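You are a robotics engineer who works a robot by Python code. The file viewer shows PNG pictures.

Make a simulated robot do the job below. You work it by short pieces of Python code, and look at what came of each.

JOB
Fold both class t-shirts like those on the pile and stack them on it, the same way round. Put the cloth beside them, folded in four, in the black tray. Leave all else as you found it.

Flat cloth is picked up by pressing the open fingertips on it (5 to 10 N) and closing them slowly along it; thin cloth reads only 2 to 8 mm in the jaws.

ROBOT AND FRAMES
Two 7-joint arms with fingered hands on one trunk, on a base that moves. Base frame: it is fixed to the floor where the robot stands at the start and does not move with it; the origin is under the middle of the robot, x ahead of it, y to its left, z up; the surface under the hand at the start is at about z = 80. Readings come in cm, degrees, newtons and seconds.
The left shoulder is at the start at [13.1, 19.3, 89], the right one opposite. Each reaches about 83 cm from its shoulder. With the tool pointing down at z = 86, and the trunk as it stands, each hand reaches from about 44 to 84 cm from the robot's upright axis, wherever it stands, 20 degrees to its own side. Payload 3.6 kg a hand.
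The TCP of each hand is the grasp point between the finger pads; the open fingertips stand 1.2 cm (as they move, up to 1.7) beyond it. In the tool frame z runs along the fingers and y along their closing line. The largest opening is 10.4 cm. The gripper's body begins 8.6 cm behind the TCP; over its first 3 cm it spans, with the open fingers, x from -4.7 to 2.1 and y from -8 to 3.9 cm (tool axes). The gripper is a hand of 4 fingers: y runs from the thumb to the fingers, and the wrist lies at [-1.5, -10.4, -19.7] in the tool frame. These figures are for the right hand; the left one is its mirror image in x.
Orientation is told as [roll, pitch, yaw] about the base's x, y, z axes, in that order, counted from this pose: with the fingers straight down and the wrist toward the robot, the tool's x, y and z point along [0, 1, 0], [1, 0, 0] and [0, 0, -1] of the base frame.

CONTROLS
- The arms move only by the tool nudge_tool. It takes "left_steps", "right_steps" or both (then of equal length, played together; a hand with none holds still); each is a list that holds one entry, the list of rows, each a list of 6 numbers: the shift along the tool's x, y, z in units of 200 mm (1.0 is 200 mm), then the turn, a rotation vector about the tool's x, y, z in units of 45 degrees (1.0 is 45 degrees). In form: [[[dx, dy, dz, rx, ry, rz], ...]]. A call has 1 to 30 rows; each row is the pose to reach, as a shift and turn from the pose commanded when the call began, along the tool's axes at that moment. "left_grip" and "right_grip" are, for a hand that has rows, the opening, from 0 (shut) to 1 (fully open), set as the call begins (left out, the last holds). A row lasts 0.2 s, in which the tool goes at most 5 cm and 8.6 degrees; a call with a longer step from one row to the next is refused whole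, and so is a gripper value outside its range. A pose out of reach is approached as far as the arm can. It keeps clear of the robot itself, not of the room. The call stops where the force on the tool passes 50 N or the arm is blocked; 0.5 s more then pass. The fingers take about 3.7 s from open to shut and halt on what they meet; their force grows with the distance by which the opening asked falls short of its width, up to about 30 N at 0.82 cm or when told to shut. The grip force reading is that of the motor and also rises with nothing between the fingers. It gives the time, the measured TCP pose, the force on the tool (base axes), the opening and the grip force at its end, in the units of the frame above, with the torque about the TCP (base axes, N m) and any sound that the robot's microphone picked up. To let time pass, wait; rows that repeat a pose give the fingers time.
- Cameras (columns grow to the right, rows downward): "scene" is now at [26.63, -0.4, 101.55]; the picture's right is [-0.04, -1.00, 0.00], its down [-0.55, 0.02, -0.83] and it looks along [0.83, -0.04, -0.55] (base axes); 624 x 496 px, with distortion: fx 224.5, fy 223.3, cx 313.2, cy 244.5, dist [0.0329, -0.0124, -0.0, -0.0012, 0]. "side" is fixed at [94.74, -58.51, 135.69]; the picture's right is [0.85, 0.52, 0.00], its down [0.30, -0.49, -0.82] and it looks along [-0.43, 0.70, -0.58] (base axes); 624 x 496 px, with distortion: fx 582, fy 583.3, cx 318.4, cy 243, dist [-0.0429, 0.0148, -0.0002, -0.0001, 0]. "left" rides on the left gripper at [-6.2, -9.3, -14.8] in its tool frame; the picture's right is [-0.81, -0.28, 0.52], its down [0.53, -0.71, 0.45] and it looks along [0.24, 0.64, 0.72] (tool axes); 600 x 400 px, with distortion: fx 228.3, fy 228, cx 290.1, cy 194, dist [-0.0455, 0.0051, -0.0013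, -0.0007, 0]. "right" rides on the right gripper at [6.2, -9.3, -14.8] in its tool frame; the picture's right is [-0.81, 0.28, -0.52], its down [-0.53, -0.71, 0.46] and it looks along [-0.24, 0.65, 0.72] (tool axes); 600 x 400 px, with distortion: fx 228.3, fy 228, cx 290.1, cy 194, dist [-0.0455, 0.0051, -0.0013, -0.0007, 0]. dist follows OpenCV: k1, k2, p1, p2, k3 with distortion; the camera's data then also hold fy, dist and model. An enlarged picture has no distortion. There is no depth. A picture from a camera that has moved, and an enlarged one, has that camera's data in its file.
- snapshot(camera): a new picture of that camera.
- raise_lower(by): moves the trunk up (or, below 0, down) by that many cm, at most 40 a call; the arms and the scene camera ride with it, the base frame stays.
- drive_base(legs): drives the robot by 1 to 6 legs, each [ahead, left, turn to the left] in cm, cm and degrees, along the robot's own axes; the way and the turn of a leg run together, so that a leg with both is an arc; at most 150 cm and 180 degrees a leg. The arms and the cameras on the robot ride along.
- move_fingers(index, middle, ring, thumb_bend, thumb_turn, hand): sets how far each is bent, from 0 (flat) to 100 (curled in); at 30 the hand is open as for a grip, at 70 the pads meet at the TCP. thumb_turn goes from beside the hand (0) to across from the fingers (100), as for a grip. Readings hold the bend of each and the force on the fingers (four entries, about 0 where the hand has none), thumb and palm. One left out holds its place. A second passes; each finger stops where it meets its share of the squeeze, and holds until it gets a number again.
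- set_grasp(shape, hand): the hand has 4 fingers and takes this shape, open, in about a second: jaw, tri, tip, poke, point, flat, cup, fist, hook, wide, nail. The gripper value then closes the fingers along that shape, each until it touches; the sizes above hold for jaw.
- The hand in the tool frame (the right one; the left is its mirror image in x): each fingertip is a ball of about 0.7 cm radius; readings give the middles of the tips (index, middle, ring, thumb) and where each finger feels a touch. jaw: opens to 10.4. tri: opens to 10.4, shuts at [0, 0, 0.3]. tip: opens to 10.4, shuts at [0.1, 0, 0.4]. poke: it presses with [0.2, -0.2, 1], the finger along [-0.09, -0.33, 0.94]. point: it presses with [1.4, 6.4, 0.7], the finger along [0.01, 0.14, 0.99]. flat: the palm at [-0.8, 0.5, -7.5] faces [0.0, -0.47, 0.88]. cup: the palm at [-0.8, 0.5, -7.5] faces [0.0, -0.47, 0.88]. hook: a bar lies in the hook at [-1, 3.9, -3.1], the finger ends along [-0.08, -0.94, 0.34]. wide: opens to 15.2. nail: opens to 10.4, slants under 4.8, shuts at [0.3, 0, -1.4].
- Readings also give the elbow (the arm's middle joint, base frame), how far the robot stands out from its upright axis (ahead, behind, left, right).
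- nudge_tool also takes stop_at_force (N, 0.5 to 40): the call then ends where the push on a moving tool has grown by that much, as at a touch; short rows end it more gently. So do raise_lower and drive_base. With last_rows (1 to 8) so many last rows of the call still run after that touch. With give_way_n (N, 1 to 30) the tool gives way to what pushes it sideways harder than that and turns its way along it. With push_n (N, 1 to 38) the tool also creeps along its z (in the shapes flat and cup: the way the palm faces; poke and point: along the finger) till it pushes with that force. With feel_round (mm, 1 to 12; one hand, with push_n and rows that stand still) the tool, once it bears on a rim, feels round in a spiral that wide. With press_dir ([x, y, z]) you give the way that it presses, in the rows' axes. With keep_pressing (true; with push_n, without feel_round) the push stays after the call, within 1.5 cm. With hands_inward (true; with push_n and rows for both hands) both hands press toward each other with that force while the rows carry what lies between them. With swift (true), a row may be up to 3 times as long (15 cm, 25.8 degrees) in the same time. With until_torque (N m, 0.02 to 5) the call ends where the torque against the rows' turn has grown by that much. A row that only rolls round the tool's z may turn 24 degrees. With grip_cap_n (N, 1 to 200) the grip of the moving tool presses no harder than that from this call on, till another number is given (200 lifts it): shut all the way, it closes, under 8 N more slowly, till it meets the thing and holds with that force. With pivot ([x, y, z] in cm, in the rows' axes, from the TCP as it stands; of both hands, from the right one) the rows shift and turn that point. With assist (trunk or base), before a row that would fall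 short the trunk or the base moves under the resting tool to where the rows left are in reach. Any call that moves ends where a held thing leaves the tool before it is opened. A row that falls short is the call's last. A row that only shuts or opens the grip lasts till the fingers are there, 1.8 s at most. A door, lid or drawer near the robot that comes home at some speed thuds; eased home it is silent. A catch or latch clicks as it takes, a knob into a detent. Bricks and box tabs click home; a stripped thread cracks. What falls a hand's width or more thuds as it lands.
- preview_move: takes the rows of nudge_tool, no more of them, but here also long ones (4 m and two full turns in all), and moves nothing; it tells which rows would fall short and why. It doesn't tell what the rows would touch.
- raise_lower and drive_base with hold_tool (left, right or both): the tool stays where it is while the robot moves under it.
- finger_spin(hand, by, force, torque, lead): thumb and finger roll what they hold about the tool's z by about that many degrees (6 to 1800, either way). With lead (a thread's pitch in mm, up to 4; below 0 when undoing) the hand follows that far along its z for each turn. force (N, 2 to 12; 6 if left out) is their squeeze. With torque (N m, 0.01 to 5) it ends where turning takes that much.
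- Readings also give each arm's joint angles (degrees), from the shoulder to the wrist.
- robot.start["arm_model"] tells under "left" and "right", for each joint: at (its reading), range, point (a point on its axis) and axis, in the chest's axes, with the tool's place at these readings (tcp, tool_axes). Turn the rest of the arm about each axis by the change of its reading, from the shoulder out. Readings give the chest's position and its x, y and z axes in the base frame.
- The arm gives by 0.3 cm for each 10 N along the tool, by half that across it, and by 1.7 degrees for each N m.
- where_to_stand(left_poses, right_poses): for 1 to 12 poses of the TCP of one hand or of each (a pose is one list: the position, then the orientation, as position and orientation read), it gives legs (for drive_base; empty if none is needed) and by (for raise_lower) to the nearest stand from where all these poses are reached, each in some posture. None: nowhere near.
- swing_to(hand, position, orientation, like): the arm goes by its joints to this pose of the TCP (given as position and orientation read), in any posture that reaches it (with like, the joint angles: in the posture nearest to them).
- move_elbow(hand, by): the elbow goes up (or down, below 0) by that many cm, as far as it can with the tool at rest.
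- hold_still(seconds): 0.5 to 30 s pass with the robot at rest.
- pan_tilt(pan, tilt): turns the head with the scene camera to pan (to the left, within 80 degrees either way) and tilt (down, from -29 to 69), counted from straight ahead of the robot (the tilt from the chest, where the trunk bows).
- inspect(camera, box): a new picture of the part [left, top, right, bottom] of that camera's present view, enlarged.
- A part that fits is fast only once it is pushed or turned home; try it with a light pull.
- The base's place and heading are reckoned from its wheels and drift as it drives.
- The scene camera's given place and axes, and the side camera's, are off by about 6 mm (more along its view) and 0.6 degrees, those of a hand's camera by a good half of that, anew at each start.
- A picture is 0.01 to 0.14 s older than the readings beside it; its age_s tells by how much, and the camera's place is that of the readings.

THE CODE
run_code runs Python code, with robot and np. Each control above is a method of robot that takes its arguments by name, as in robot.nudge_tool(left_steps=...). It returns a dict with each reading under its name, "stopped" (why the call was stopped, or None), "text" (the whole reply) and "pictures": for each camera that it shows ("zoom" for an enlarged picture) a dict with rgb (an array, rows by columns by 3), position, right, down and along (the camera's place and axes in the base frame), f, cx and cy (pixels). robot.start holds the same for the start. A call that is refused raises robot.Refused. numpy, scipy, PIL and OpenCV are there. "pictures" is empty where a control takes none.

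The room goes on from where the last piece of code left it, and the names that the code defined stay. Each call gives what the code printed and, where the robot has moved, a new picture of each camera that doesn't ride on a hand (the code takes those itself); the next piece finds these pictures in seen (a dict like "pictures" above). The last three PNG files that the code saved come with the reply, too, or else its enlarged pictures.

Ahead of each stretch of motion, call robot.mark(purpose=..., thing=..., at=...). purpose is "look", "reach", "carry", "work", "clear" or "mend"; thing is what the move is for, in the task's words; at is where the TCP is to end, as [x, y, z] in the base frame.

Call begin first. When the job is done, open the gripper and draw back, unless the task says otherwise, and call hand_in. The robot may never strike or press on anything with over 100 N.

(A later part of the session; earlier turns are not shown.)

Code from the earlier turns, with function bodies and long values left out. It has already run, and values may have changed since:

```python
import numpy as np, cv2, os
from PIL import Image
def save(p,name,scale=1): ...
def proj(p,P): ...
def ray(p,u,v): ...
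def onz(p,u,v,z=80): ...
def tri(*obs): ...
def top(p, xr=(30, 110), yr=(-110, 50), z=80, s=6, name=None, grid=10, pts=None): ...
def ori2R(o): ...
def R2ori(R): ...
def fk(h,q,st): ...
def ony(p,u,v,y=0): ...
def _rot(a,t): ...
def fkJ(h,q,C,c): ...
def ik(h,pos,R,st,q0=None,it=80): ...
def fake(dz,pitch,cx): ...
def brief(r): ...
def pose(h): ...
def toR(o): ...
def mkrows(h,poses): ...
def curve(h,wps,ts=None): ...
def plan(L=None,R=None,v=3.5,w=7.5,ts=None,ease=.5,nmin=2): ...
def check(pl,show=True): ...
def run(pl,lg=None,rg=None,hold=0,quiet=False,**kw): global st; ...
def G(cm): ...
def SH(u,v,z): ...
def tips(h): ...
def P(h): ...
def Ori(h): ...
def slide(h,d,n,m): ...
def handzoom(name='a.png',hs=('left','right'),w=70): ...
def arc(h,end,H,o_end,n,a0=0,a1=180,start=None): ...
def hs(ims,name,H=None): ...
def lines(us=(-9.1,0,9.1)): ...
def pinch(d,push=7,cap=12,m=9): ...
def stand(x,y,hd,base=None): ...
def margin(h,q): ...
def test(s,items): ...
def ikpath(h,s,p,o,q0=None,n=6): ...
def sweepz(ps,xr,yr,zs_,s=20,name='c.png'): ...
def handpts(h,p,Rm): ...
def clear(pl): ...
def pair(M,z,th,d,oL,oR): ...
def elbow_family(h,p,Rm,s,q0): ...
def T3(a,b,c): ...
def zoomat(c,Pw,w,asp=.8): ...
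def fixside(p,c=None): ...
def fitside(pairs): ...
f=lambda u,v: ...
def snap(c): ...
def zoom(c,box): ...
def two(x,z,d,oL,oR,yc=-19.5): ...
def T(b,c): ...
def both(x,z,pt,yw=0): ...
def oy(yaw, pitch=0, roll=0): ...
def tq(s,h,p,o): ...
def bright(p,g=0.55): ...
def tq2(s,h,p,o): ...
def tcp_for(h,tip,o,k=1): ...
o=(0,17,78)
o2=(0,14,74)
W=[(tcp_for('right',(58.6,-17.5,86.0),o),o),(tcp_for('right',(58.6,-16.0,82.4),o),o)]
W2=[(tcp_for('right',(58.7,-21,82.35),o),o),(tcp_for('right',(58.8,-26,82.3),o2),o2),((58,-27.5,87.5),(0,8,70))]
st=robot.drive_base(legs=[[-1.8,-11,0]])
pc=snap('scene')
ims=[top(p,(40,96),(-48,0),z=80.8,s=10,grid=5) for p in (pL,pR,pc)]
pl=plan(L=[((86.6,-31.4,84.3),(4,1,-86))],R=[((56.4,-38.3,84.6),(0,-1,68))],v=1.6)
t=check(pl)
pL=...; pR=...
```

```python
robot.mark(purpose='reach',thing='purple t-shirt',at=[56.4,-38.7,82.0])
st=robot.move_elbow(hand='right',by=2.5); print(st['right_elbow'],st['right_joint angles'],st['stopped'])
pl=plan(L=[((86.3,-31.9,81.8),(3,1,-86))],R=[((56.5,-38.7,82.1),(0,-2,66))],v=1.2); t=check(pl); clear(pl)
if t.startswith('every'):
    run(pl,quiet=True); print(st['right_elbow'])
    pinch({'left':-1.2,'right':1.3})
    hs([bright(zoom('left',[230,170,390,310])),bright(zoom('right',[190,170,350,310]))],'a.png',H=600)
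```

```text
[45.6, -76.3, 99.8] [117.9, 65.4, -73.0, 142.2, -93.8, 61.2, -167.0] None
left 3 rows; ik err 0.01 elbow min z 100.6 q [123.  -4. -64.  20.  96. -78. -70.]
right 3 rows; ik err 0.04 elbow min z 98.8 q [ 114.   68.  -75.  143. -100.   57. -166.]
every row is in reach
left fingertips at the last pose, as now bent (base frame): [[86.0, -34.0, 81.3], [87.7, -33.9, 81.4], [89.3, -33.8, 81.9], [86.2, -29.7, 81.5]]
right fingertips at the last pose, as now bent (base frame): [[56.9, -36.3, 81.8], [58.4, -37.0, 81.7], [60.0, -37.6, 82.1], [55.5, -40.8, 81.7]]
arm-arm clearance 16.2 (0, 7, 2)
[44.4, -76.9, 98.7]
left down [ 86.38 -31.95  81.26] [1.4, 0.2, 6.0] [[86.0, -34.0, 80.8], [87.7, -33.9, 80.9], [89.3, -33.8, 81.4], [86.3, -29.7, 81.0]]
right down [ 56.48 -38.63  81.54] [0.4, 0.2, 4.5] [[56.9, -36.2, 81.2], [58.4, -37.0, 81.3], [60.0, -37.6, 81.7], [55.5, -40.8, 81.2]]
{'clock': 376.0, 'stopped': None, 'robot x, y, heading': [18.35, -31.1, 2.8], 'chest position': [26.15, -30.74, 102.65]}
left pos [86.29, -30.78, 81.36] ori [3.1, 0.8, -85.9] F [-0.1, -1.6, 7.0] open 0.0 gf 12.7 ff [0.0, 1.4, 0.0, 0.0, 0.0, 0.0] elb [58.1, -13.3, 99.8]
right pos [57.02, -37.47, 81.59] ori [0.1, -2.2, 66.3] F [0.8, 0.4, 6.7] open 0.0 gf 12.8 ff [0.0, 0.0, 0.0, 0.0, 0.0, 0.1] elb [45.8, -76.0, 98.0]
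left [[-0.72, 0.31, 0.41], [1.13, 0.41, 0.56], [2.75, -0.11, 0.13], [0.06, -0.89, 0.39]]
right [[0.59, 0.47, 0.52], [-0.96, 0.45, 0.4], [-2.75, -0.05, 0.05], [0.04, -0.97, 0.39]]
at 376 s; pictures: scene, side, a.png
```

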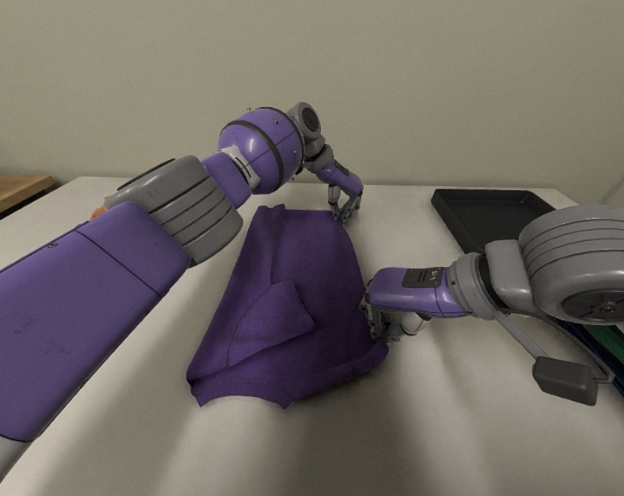

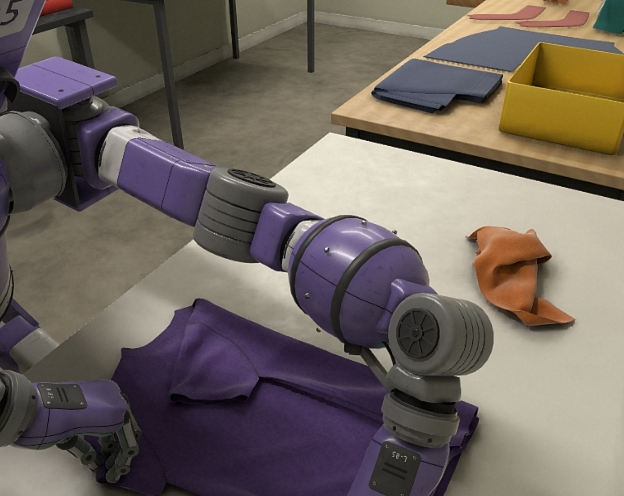

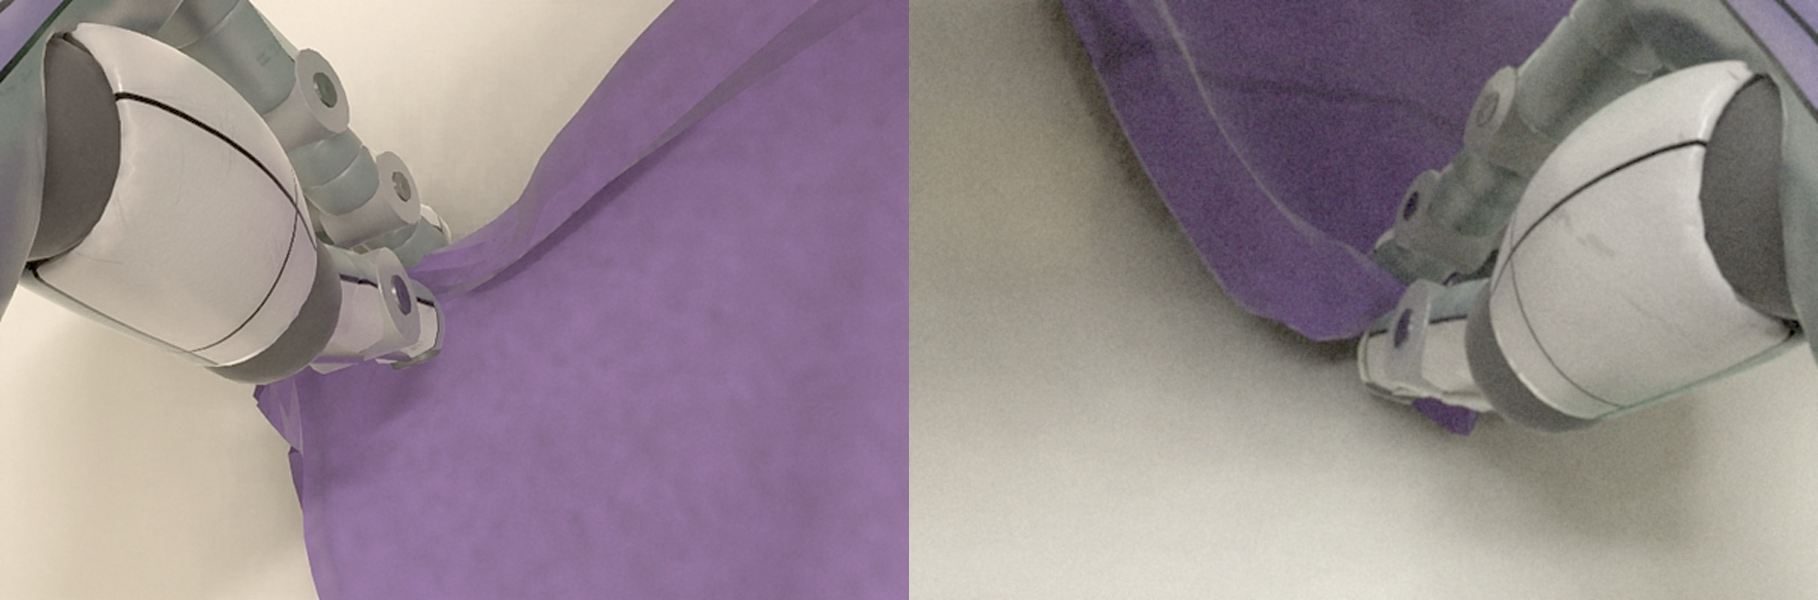

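```python
n=10
AL=arc('left',(86.1,-22.3,82.8),3.2,(10,-15,-86),n); AR=arc('right',(56.1,-25.8,83.7),4.5,(0,12,78),n)
pl={'left':AL,'right':AR}; t=check(pl); clear(pl)
if t.startswith('every'):
    robot.mark(purpose='work',thing='purple t-shirt',at=[56.1,-25.8,83.7])
    run(pl)
    pL=snap('left'); pR=snap('right'); pc=snap('scene'); ps=snap('side')
    ims=[top(p,(40,96),(-42,-2),z=80.8,s=10,grid=5) for p in (pL,pR,pc,ps)]
    Image.fromarray(bright(np.hstack(ims),.7)).save('b.png')
    hs([bright(zoom('scene',[170,180,400,420])),bright(pR)],'c.png',H=620)
    save(bright(zoomat('side',(68,-22,83),190)),'a.png',1.5)
```

```text
left 10 rows; ik err 0.05 elbow min z 94.4 q [110.  22. -53.  52. 103. -73. -71.]
right 10 rows; ik err 0.05 elbow min z 98.7 q [ 125.   28.  -80.  125.  -96.   75. -158.]
every row is in reach
left fingertips at the last pose, as now bent (base frame): [[85.4, -22.7, 82.0], [87.3, -22.6, 82.1], [88.9, -21.8, 82.8], [86.1, -21.4, 81.8]]
right fingertips at the last pose, as now bent (base frame): [[55.6, -25.3, 82.8], [57.2, -25.7, 82.9], [58.9, -26.4, 83.4], [55.9, -26.8, 83.2]]
arm-arm clearance 13.7 (9, 8, 2)
{'clock': 379.1, 'stopped': None, 'robot x, y, heading': [18.34, -31.1, 2.8], 'chest position': [26.19, -30.74, 102.74]}
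left pos [86.15, -22.18, 82.3] ori [9.5, -14.8, -85.8] F [0.2, 0.4, 0.4] open 0.0 gf 11.8 ff [0.0, 0.0, 0.1, 0.1, 0.0, 0.0] elb [55.4, -0.9, 94.1]
right pos [56.17, -25.8, 83.38] ori [0.2, 12.0, 77.7] F [0.2, 0.0, 0.3] open 0.0 gf 11.9 ff [0.1, 0.0, 0.0, 0.1, 0.0, 0.0] elb [58.1, -60.7, 100.3]
at 379 s; pictures: scene, side, b.png, c.png, a.png
```

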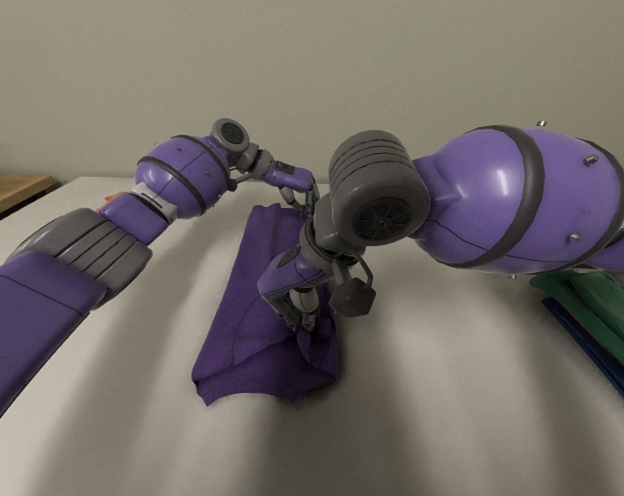

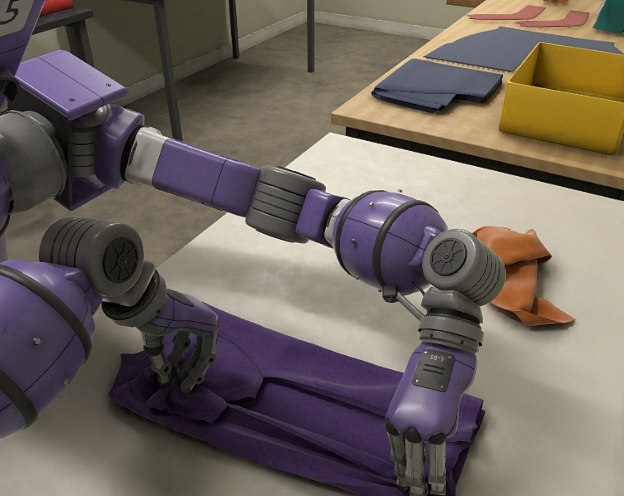

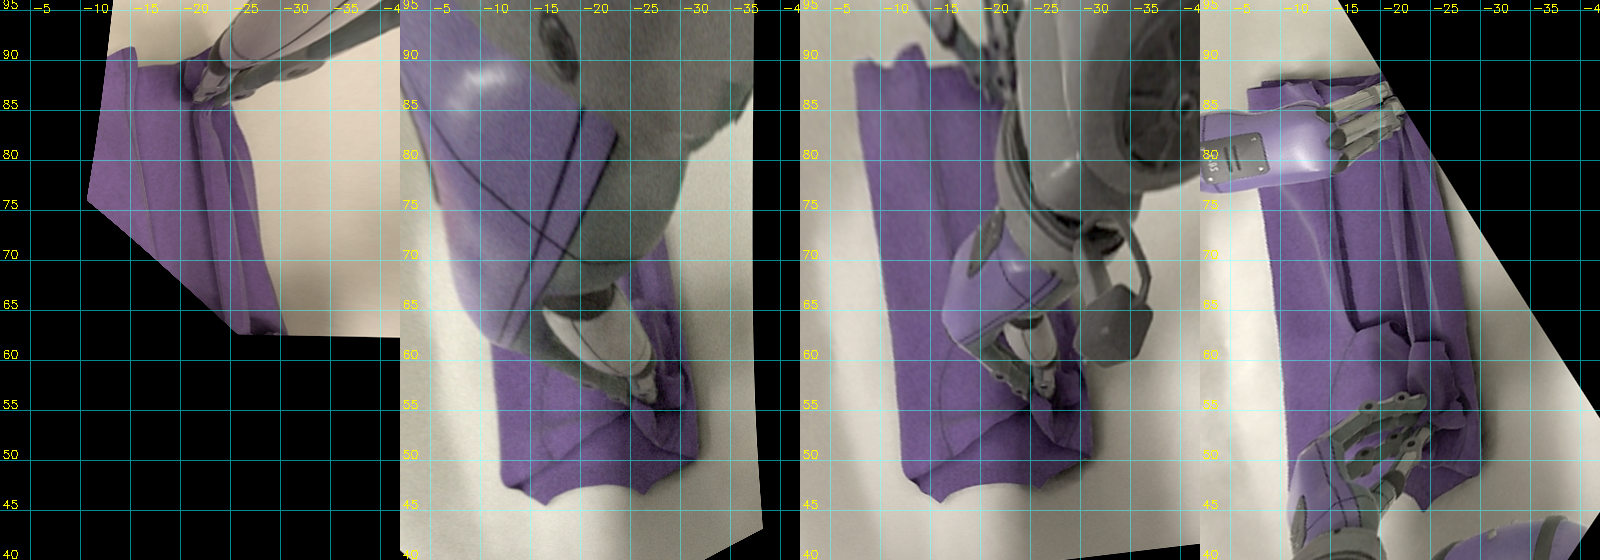

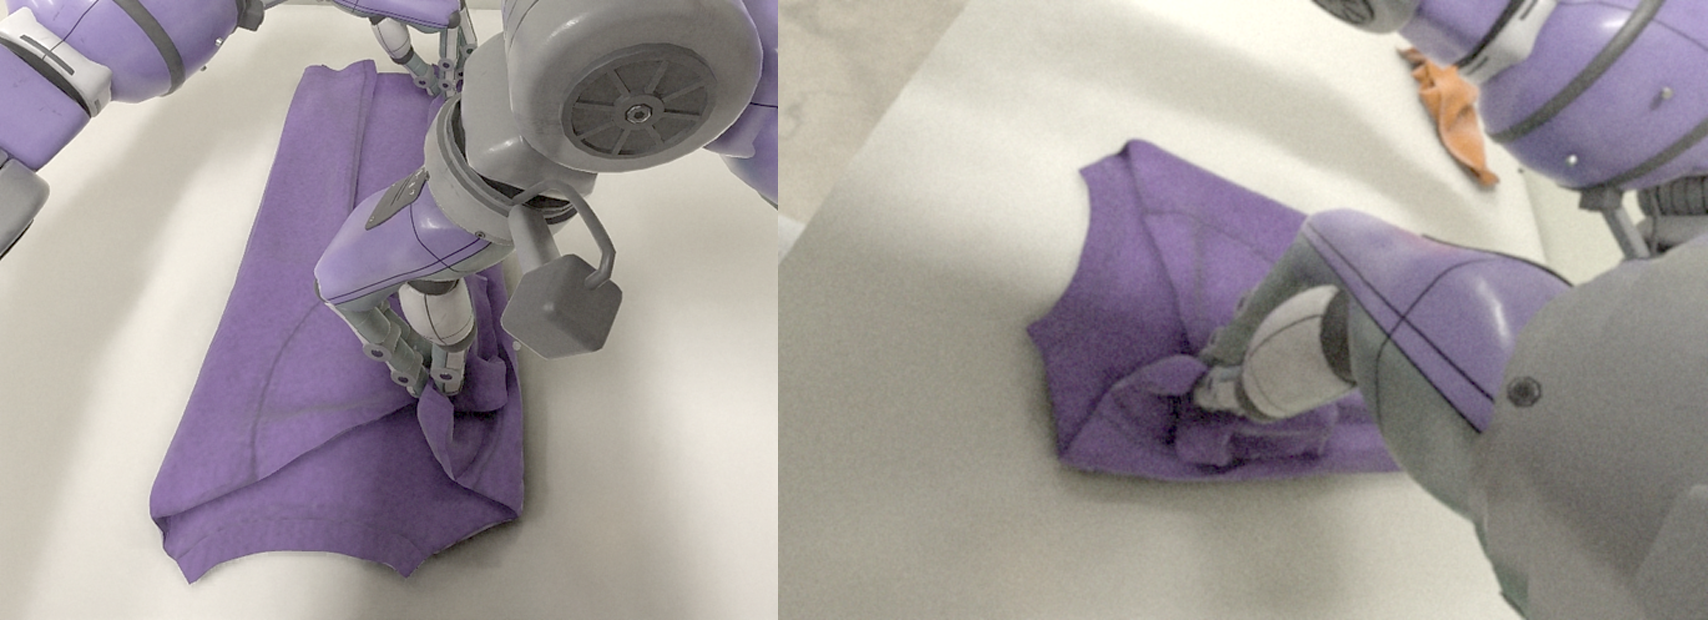

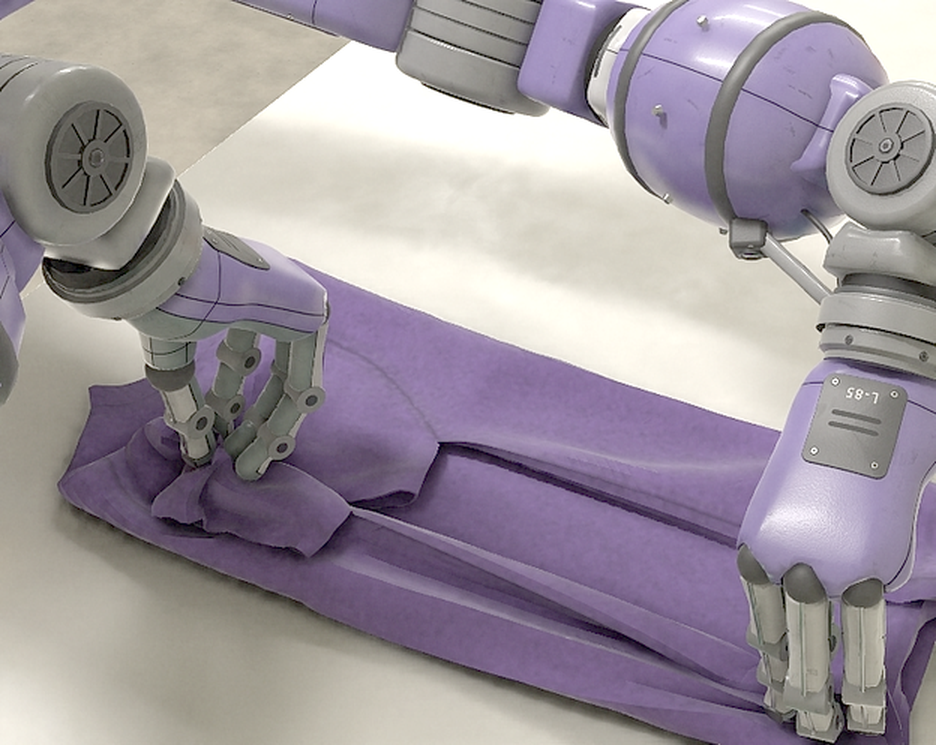

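```python
robot.mark(purpose='work',thing='purple t-shirt',at=[55.7,-22.8,83.7])
pl=plan(L=[((86.1,-21.6,82.7),(10,-13,-85))],R=[((55.6,-22.8,83.8),(0,12,80))],v=1.0); t=check(pl); clear(pl)
if t.startswith('every'):
    run(pl,quiet=True)
    robot.mark(purpose='clear',thing='purple t-shirt',at=[55.5,-18,88])
    run({h:[pose(h)]*2 for h in ('left','right')},lg=G(2.5),rg=G(3.0),quiet=True)
    pl=plan(L=[((85.8,-18.7,82.9),(8,-6,-85)),((85.5,-16.5,84),(8,-4,-80)),((85,-15.5,88),(6,-4,-68))],R=[((55.3,-20.0,83.9),(0,4,80)),((55.1,-18.2,85),(0,2,79)),((55.5,-18.5,88),(0,0,76))],v=1.5)
    t=check(pl); clear(pl)
    if t.startswith('every'): run(pl)
    pL=snap('left'); pR=snap('right'); pc=snap('scene'); ps=snap('side')
    ims=[top(p,(40,96),(-42,-2),z=80.8,s=10,grid=5) for p in (pL,pR,pc,ps)]
    Image.fromarray(bright(np.hstack(ims),.7)).save('b.png')
    hs([bright(zoom('scene',[170,180,400,420])),bright(pR)],'c.png',H=620)
    save(bright(zoomat('side',(68,-22,83),190)),'a.png',1.5)
```

```text
left 4 rows; ik err 0.0 elbow min z 94.1 q [110.  22. -52.  53. 100. -74. -69.]
right 4 rows; ik err 0.01 elbow min z 100.4 q [ 125.   22.  -80.  121.  -97.   76. -157.]
every row is in reach
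left fingertips at the last pose, as now bent (base frame): [[85.4, -22.1, 82.4], [87.3, -21.9, 82.6], [88.8, -21.2, 83.2], [86.1, -20.8, 82.2]]
right fingertips at the last pose, as now bent (base frame): [[55.0, -22.4, 83.2], [56.7, -22.6, 83.3], [58.3, -23.2, 83.8], [55.4, -23.8, 83.6]]
arm-arm clearance 11.0 (3, 7, 2)
left 9 rows; ik err 0.04 elbow min z 94.8 q [116.  31. -56.  64.  92. -77. -44.]
right 9 rows; ik err 0.04 elbow min z 99.2 q [ 125.   21.  -75.  123. -103.   71. -149.]
every row is in reach
left fingertips at the last pose, as now bent (base frame): [[85.2, -17.6, 87.7], [86.8, -16.9, 87.9], [88.2, -16.3, 88.4], [84.2, -13.6, 87.6]]
right fingertips at the last pose, as now bent (base frame): [[55.4, -16.2, 87.5], [57.1, -16.6, 87.6], [58.7, -17.0, 88.0], [54.9, -20.7, 87.7]]
arm-arm clearance 9.8 (2, 7, 2)
{'clock': 384.5, 'stopped': None, 'robot x, y, heading': [18.34, -31.1, 2.8], 'chest position': [26.18, -30.73, 102.79]}
left pos [84.97, -15.47, 87.97] ori [6.2, -3.9, -67.7] F [0.3, 0.2, 0.2] open 2.68 gf 0.0 ff [0.1, 0.1, 0.0, 0.0, 0.0, 0.1] elb [53.8, 4.0, 98.1]
right pos [55.5, -18.5, 87.94] ori [-0.4, 0.4, 76.5] F [0.0, 0.2, 0.1] open 2.97 gf 0.1 ff [0.0, 0.0, 0.1, 0.0, 0.0, 0.0] elb [59.3, -56.6, 101.3]
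at 384 s; pictures: scene, side, b.png, c.png, a.png
```

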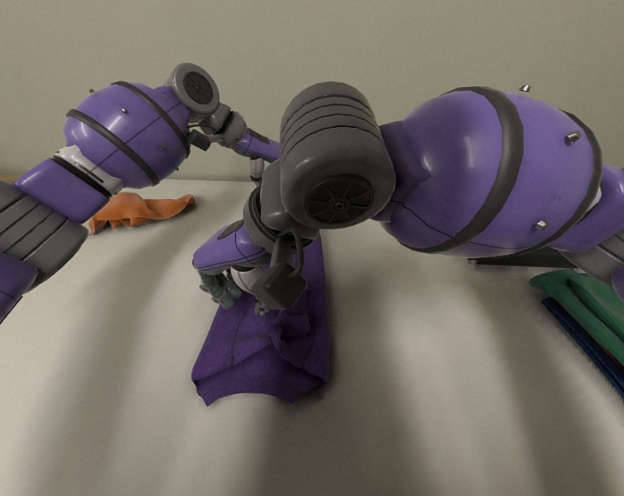

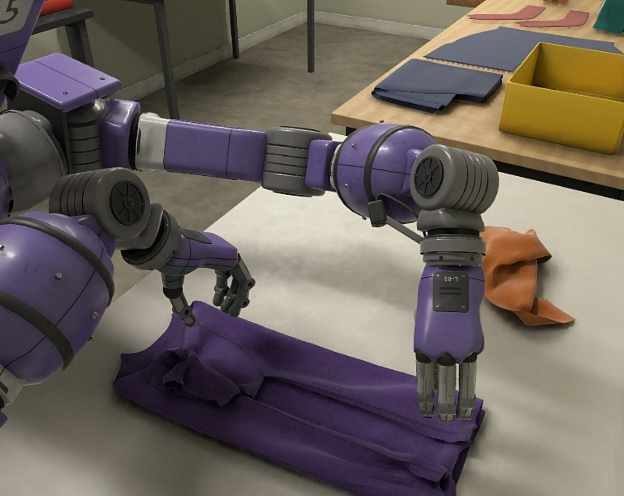

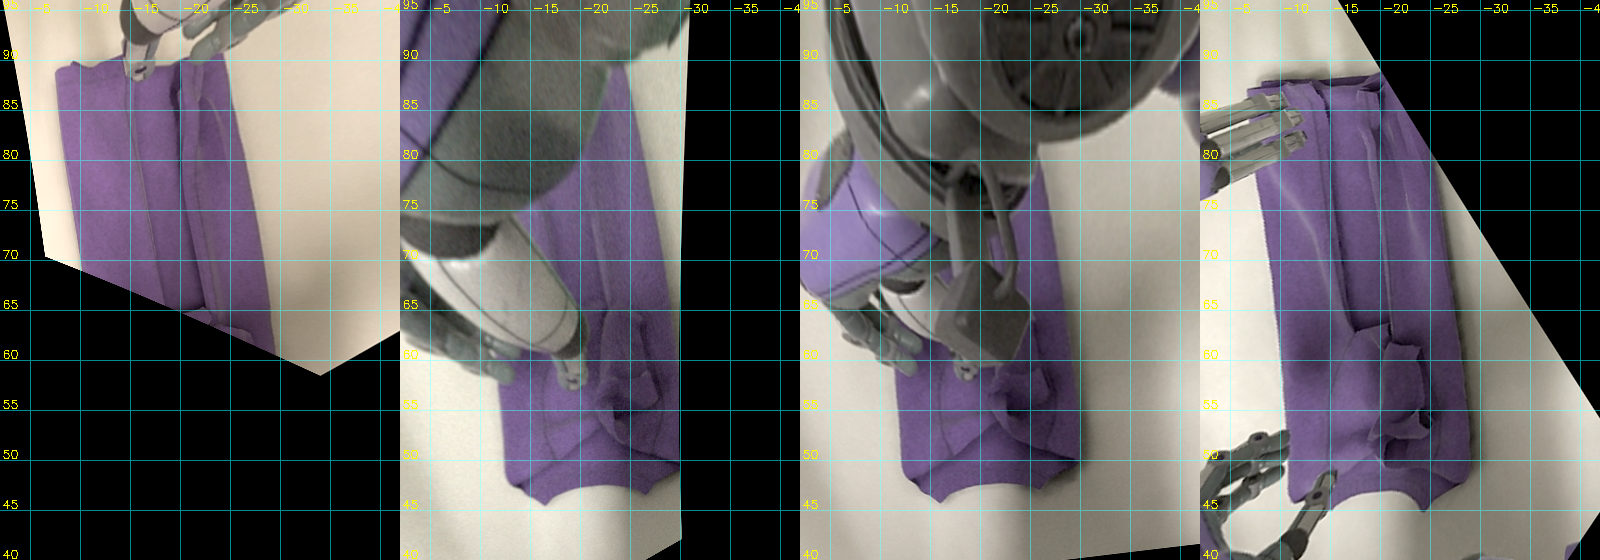

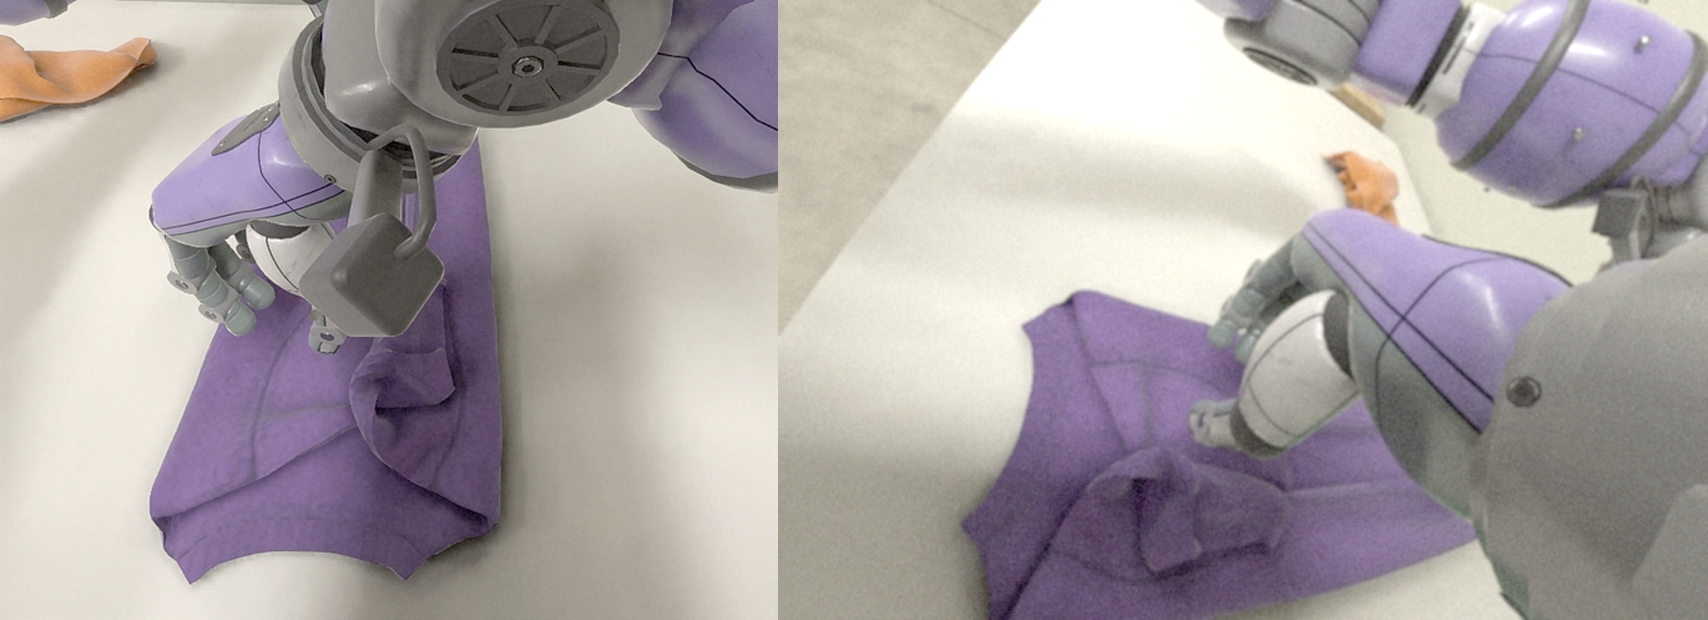

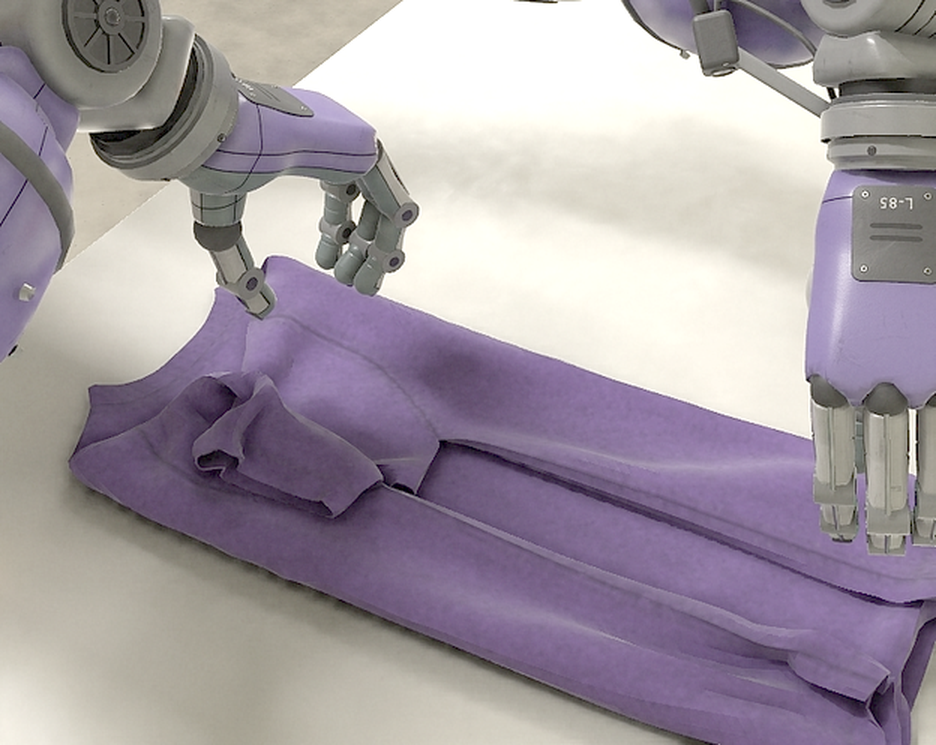

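```python
Z1=zoomat('scene',(57,-25,82.5),45); Z2=zoomat('side',(57,-25,82.5),60); Z3=zoomat('right',(57,-25,82.5),65)
Image.fromarray(np.hstack([bright(z)[:480,:600] if z['rgb'].shape[0]>=480 else np.pad(bright(z),((0,480-z['rgb'].shape[0]),(0,0),(0,0)))[:, :600] for z in (Z1,Z2,Z3)])).save('a.png')
```

```text
at 384 s; pictures: a.png
```

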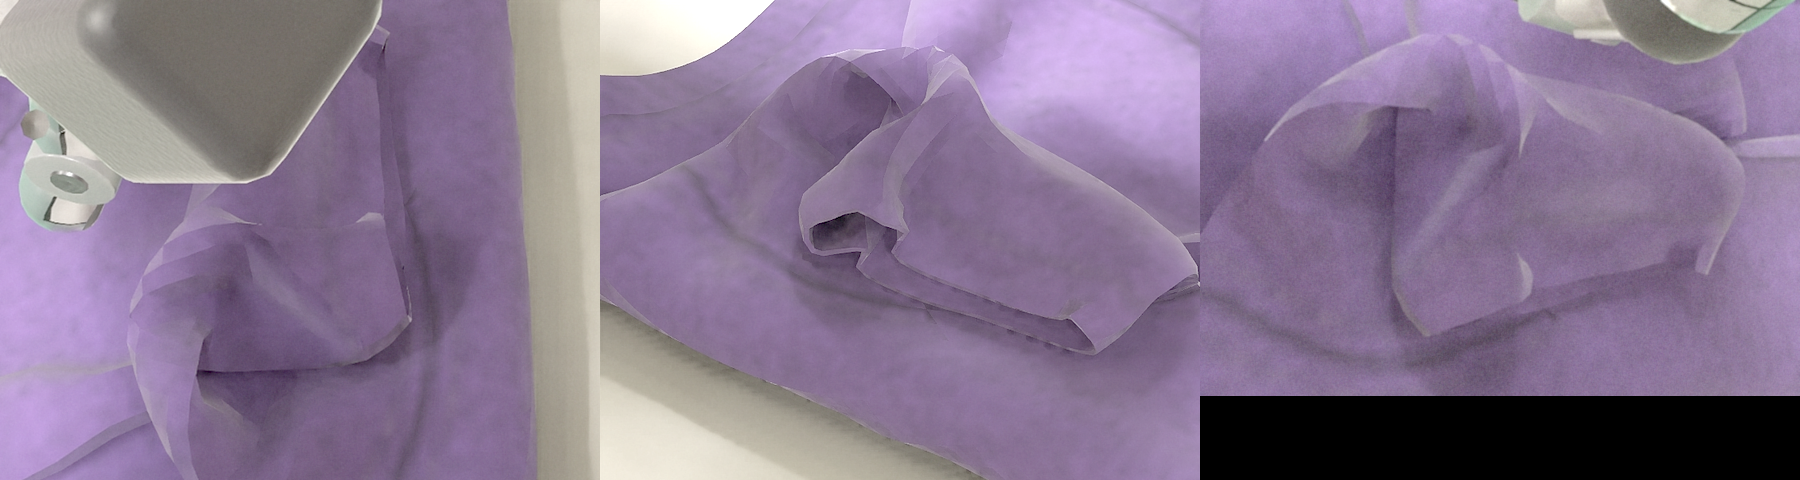

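```python
print(tri((Z1,410,320),(Z3,228,335)),tri((Z1,410,320),(Z2,212,245)),tri((Z3,228,335),(Z2,212,245)))
print(tri((Z1,383,215),(Z3,328,285)),tri((Z1,383,215),(Z2,303,228)),tri((Z3,328,285),(Z2,303,228)))
print(tri((Z1,388,38),(Z3,505,273)),tri((Z1,388,38),(Z2,494,353)),tri((Z3,505,273),(Z2,494,353)))
print(tri((Z1,200,372),(Z3,195,108)))
print(onz(Z1,425,310,82.2),onz(Z3,190,357,82.2))
```

```text
(array([ 54.65, -27.43,  84.73]), [0.09, 0.09]) (array([ 55.42, -27.  ,  83.35]), [0.32, 0.32]) (array([ 55.45, -27.2 ,  83.55]), [0.44, 0.44])
(array([ 56.55, -26.59,  85.05]), [0.0, 0.0]) (array([ 57.34, -26.09,  84.07]), [0.43, 0.43]) (array([ 57.3 , -26.18,  84.15]), [0.51, 0.51])
(array([ 60.65, -26.13,  85.42]), [0.02, 0.02]) (array([ 62.59, -25.64,  82.94]), [0.22, 0.22]) (array([ 62.65, -25.86,  83.13]), [0.33, 0.33])
(array([ 53.08, -23.75,  84.89]), [0.15, 0.15])
[ 56.11992827 -27.49771636  82.2       ] [ 55.01557532 -28.07941802  82.2       ]
at 384 s; pictures: none, as the robot has not moved
```

```python
o=(0,15,80); o2=(0,12,84)
W=[(tcp_for('right',(58.2,-26.5,86.6),o),o),(tcp_for('right',(58.2,-28.4,82.8),o),o)]
pl=plan(R=W,v=2.2); t=check(pl); clear(pl)
W2=[(tcp_for('right',(57.9,-23,82.9),o),o),(tcp_for('right',(57.4,-17,83.3),o2),o2),(tcp_for('right',(57.2,-14,84),o2),o2),((55.5,-16,88.5),(0,8,76))]
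if t.startswith('every'):
    robot.mark(purpose='work',thing='purple t-shirt',at=[55.5,-16,88.5])
    run(pl,quiet=True)
    pl=plan(R=W2,v=1.3); t=check(pl); clear(pl)
    if t.startswith('every'): run(pl)
    hs([bright(snap('right')),bright(zoomat('side',(60,-20,83),130))],'c.png',H=620)
```

```text
right 9 rows; ik err 0.04 elbow min z 100.5 q [ 124.   35.  -78.  126.  -92.   78. -165.]
every row is in reach
right fingertips at the last pose, as now bent (base frame): [[56.4, -28.1, 82.7], [58.1, -28.4, 82.7], [59.8, -28.6, 83.1], [56.3, -32.5, 84.0]]
arm-arm clearance 12.5 (0, 9, 2)
right 22 rows; ik err 0.02 elbow min z 100.5 q [ 129.   11.  -77.  113.  -97.   77. -150.]
every row is in reach
right fingertips at the last pose, as now bent (base frame): [[55.4, -13.8, 87.8], [57.0, -14.2, 87.8], [58.7, -14.5, 88.2], [54.9, -18.2, 88.5]]
arm-arm clearance 8.5 (21, 8, 2)
{'clock': 391.5, 'stopped': None, 'robot x, y, heading': [18.34, -31.1, 2.8], 'chest position': [26.18, -30.73, 102.79]}
left pos [84.98, -15.49, 87.96] ori [6.2, -3.9, -67.8] F [-0.1, 0.3, 0.0] open 2.68 gf 0.1 ff [0.1, 0.0, 0.1, 0.1, 0.1, 0.1] elb [53.9, 4.0, 98.1]
right pos [55.46, -16.0, 88.52] ori [-0.2, 8.2, 76.3] F [-0.2, 0.1, -0.1] open 2.97 gf 0.0 ff [0.0, 0.0, 0.0, 0.0, 0.0, 0.0] elb [60.0, -51.5, 103.2]
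at 392 s; pictures: scene, side, c.png
```

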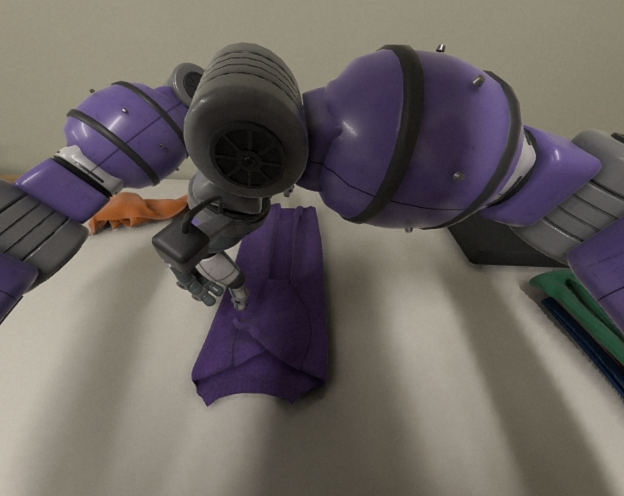

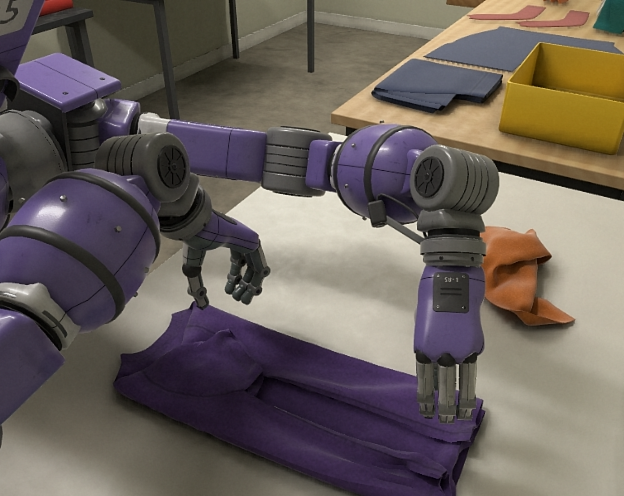

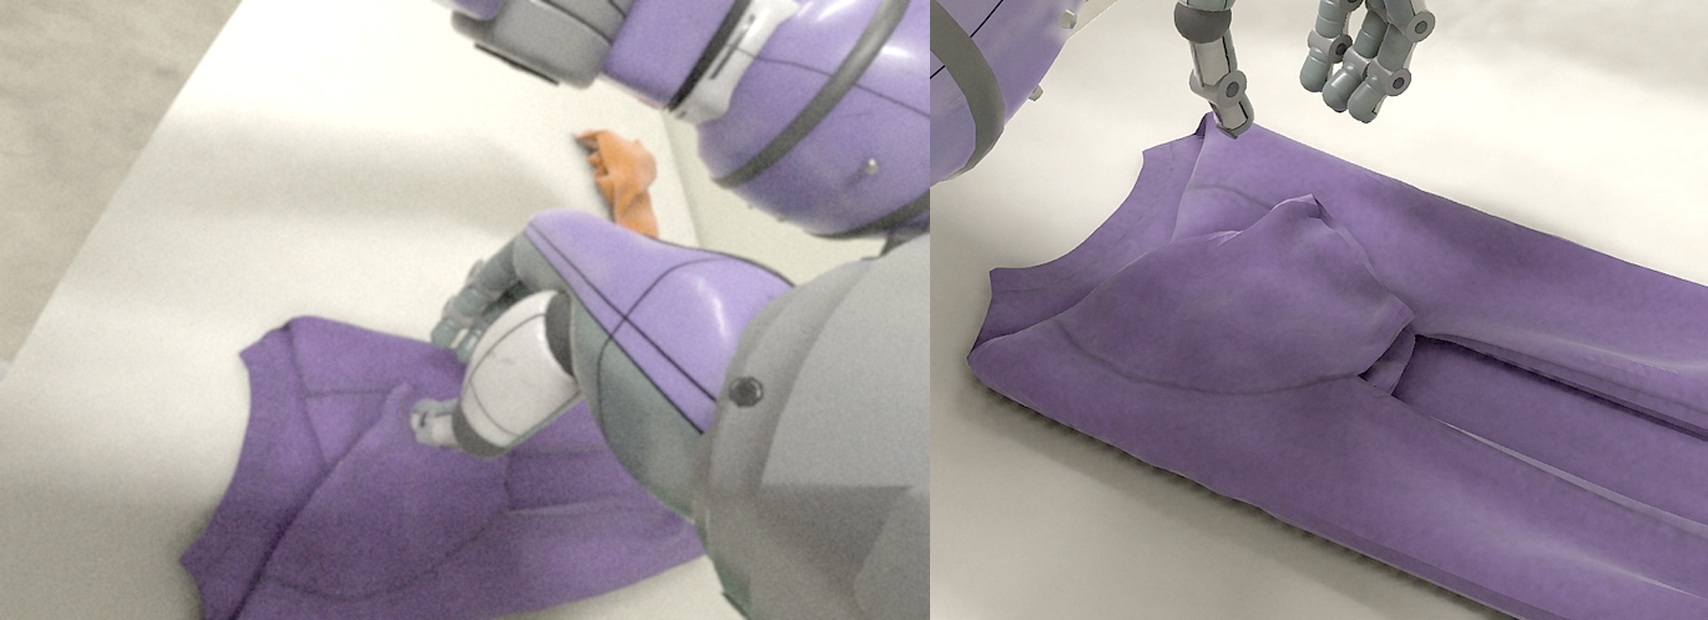

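```python
its=[('left',(87.2,-10.3,81.8),(0,-3,-18)),('right',(88.6,-22.2,81.8),(0,-3,19)),('left',(52.5,-14.6,84),(0,-15,-18)),('right',(54,-26.5,84),(0,-15,19)),('left',(47,-15.3,84),(0,-8,-18)),('right',(48.5,-27.2,84),(0,-8,19))]
for S in [(8,-26,7),(10,-26,7),(12,-26,7)]:
    s=stand(*S); print(S)
    for it in its: print('  ',tq(s,*it))
pL=snap('left'); a=top(pL,(76,96),(-30,-2),z=81,s=30,grid=2); b=top(snap('scene'),(76,96),(-30,-2),z=81,s=30,grid=2)
Image.fromarray(bright(np.hstack([a,b]),.7)).save('b.png')
save(bright(zoomat('side',(88,-13,81),80)),'a.png',1.5)
```

```text
(8, -26, 7)
   l (87.2, -10.3, 81.8) (0, -3, -18) e2.3 m1 q[125, -5, -78, 3, 92, -51, -22] elb[46.0, -8.0, 101.0]
   r (88.6, -22.2, 81.8) (0, -3, 19) e0.5 m0 q[127, -1, -95, 17, -90, 48, -172] elb[50.0, -37.0, 101.0]
   l (52.5, -14.6, 84) (0, -15, -18) e0.4 m0 q[107, 51, -71, 144, 39, -79, 65] elb[33.0, 19.0, 95.0]
   r (54, -26.5, 84) (0, -15, 19) e0.7 m0 q[130, 45, -95, 144, -142, 86, -89] elb[46.0, -61.0, 103.0]
   l (47, -15.3, 84) (0, -8, -18) e2.7 m0 q[134, 48, -92, 144, 57, -75, 75] elb[35.0, 18.0, 104.0]
   r (48.5, -27.2, 84) (0, -8, 19) e2.9 m0 q[164, 33, -121, 144, -121, 67, -73] elb[44.0, -56.0, 117.0]
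(10, -26, 7)
   l (87.2, -10.3, 81.8) (0, -3, -18) e0.0 m24 q[121, 5, -64, 27, 69, -56, -7] elb[48.0, -2.0, 99.0]
   r (88.6, -22.2, 81.8) (0, -3, 19) e0.0 m11 q[123, 8, -77, 36, -115, 55, -161] elb[53.0, -41.0, 100.0]
   l (52.5, -14.6, 84) (0, -15, -18) e1.9 m0 q[122, 53, -86, 144, 43, -73, 72] elb[35.0, 20.0, 100.0]
   r (54, -26.5, 84) (0, -15, 19) e2.1 m0 q[152, 38, -116, 144, -136, 76, -74] elb[48.0, -58.0, 112.0]
   l (47, -15.3, 84) (0, -8, -18) e4.1 m0 q[149, 46, -107, 144, 62, -67, 81] elb[37.0, 17.0, 110.0]
   r (48.5, -27.2, 84) (0, -8, 19) e4.0 m0 q[170, 27, -124, 144, -116, 64, -69] elb[45.0, -53.0, 120.0]
(12, -26, 7)
   l (87.2, -10.3, 81.8) (0, -3, -18) e0.0 m35 q[118, 13, -66, 45, 65, -59, 3] elb[49.0, 2.0, 98.0]
   r (88.6, -22.2, 81.8) (0, -3, 19) e0.0 m19 q[122, 13, -78, 49, -118, 58, -153] elb[55.0, -45.0, 99.0]
   l (52.5, -14.6, 84) (0, -15, -18) e3.4 m0 q[141, 52, -104, 144, 48, -65, 79] elb[37.0, 19.0, 106.0]
   r (54, -26.5, 84) (0, -15, 19) e3.3 m0 q[169, 26, -129, 144, -131, 65, -62] elb[48.0, -53.0, 119.0]
   l (47, -15.3, 84) (0, -8, -18) e5.4 m0 q[165, 40, -120, 144, 67, -56, 86] elb[38.0, 15.0, 116.0]
   r (48.5, -27.2, 84) (0, -8, 19) e5.1 m0 q[170, 24, -121, 144, -111, 66, -68] elb[48.0, -51.0, 121.0]
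at 392 s; pictures: b.png, a.png
```

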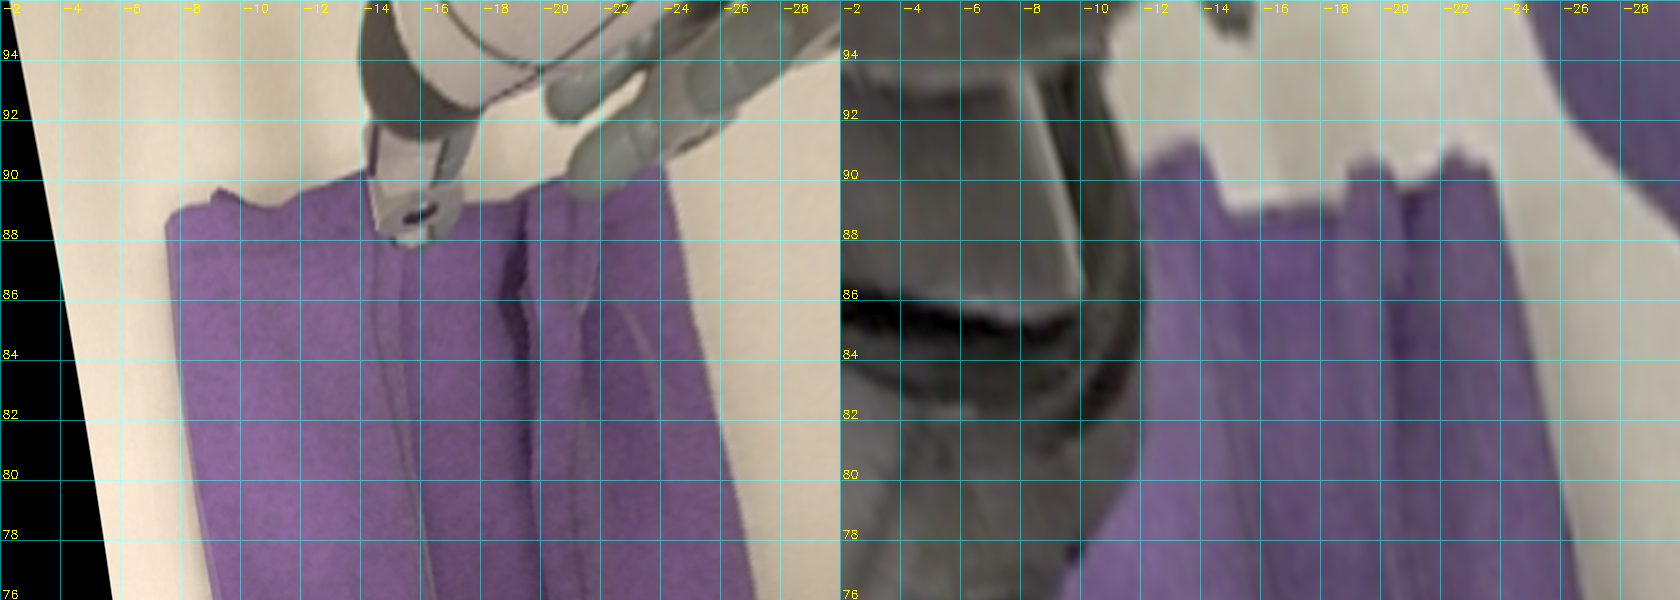

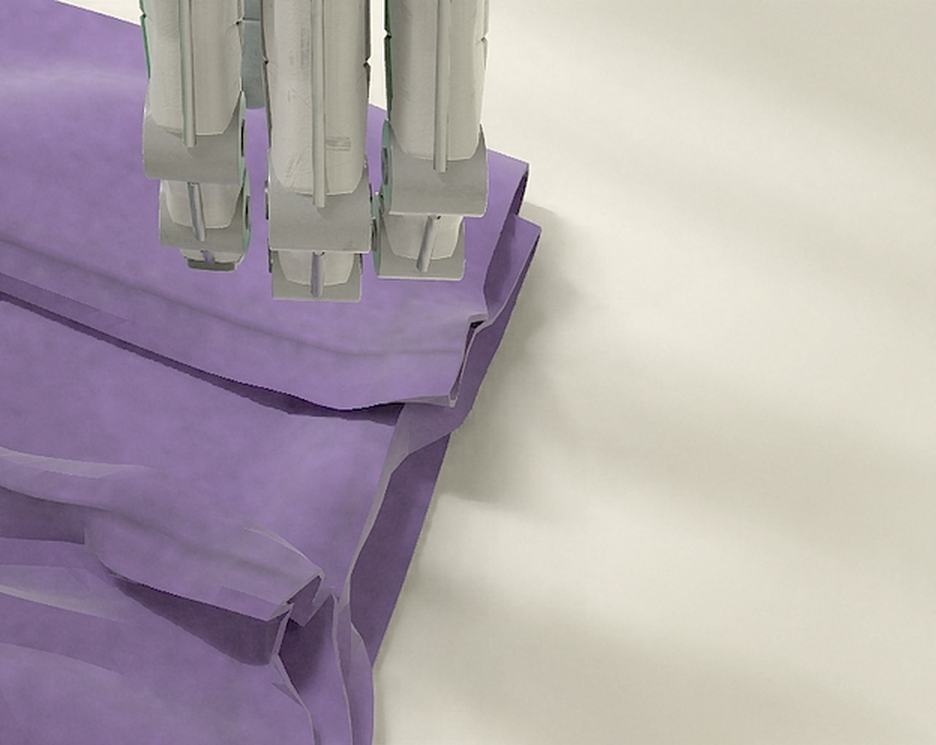

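```python
pl=plan(L=[((86.5,-10.5,88),(2,-3,-35)),((87.4,-10.2,85.3),(0,-1,-13))],R=[((72,-23.5,89),(0,3,48)),((88.6,-22.0,85.3),(0,-1,24))])
t=check(pl); clear(pl)
```

```text
left 12 rows; ik err 0.04 elbow min z 97.9 q [116.  37. -65.  76.  64. -69.  21.]
right 12 rows; ik err 0.05 elbow min z 101.4 q [ 126.    7.  -80.   58. -116.   65. -147.]
every row is in reach
left fingertips at the last pose, as now bent (base frame): [[89.2, -11.2, 85.0], [89.6, -9.6, 85.0], [90.0, -8.0, 85.4], [85.5, -9.7, 85.0]]
right fingertips at the last pose, as now bent (base frame): [[90.4, -20.6, 84.9], [91.0, -22.2, 84.9], [91.7, -23.8, 85.3], [86.5, -23.0, 84.9]]
arm-arm clearance 1.4 (11, 6, 6)
at 392 s; pictures: scene, side
```

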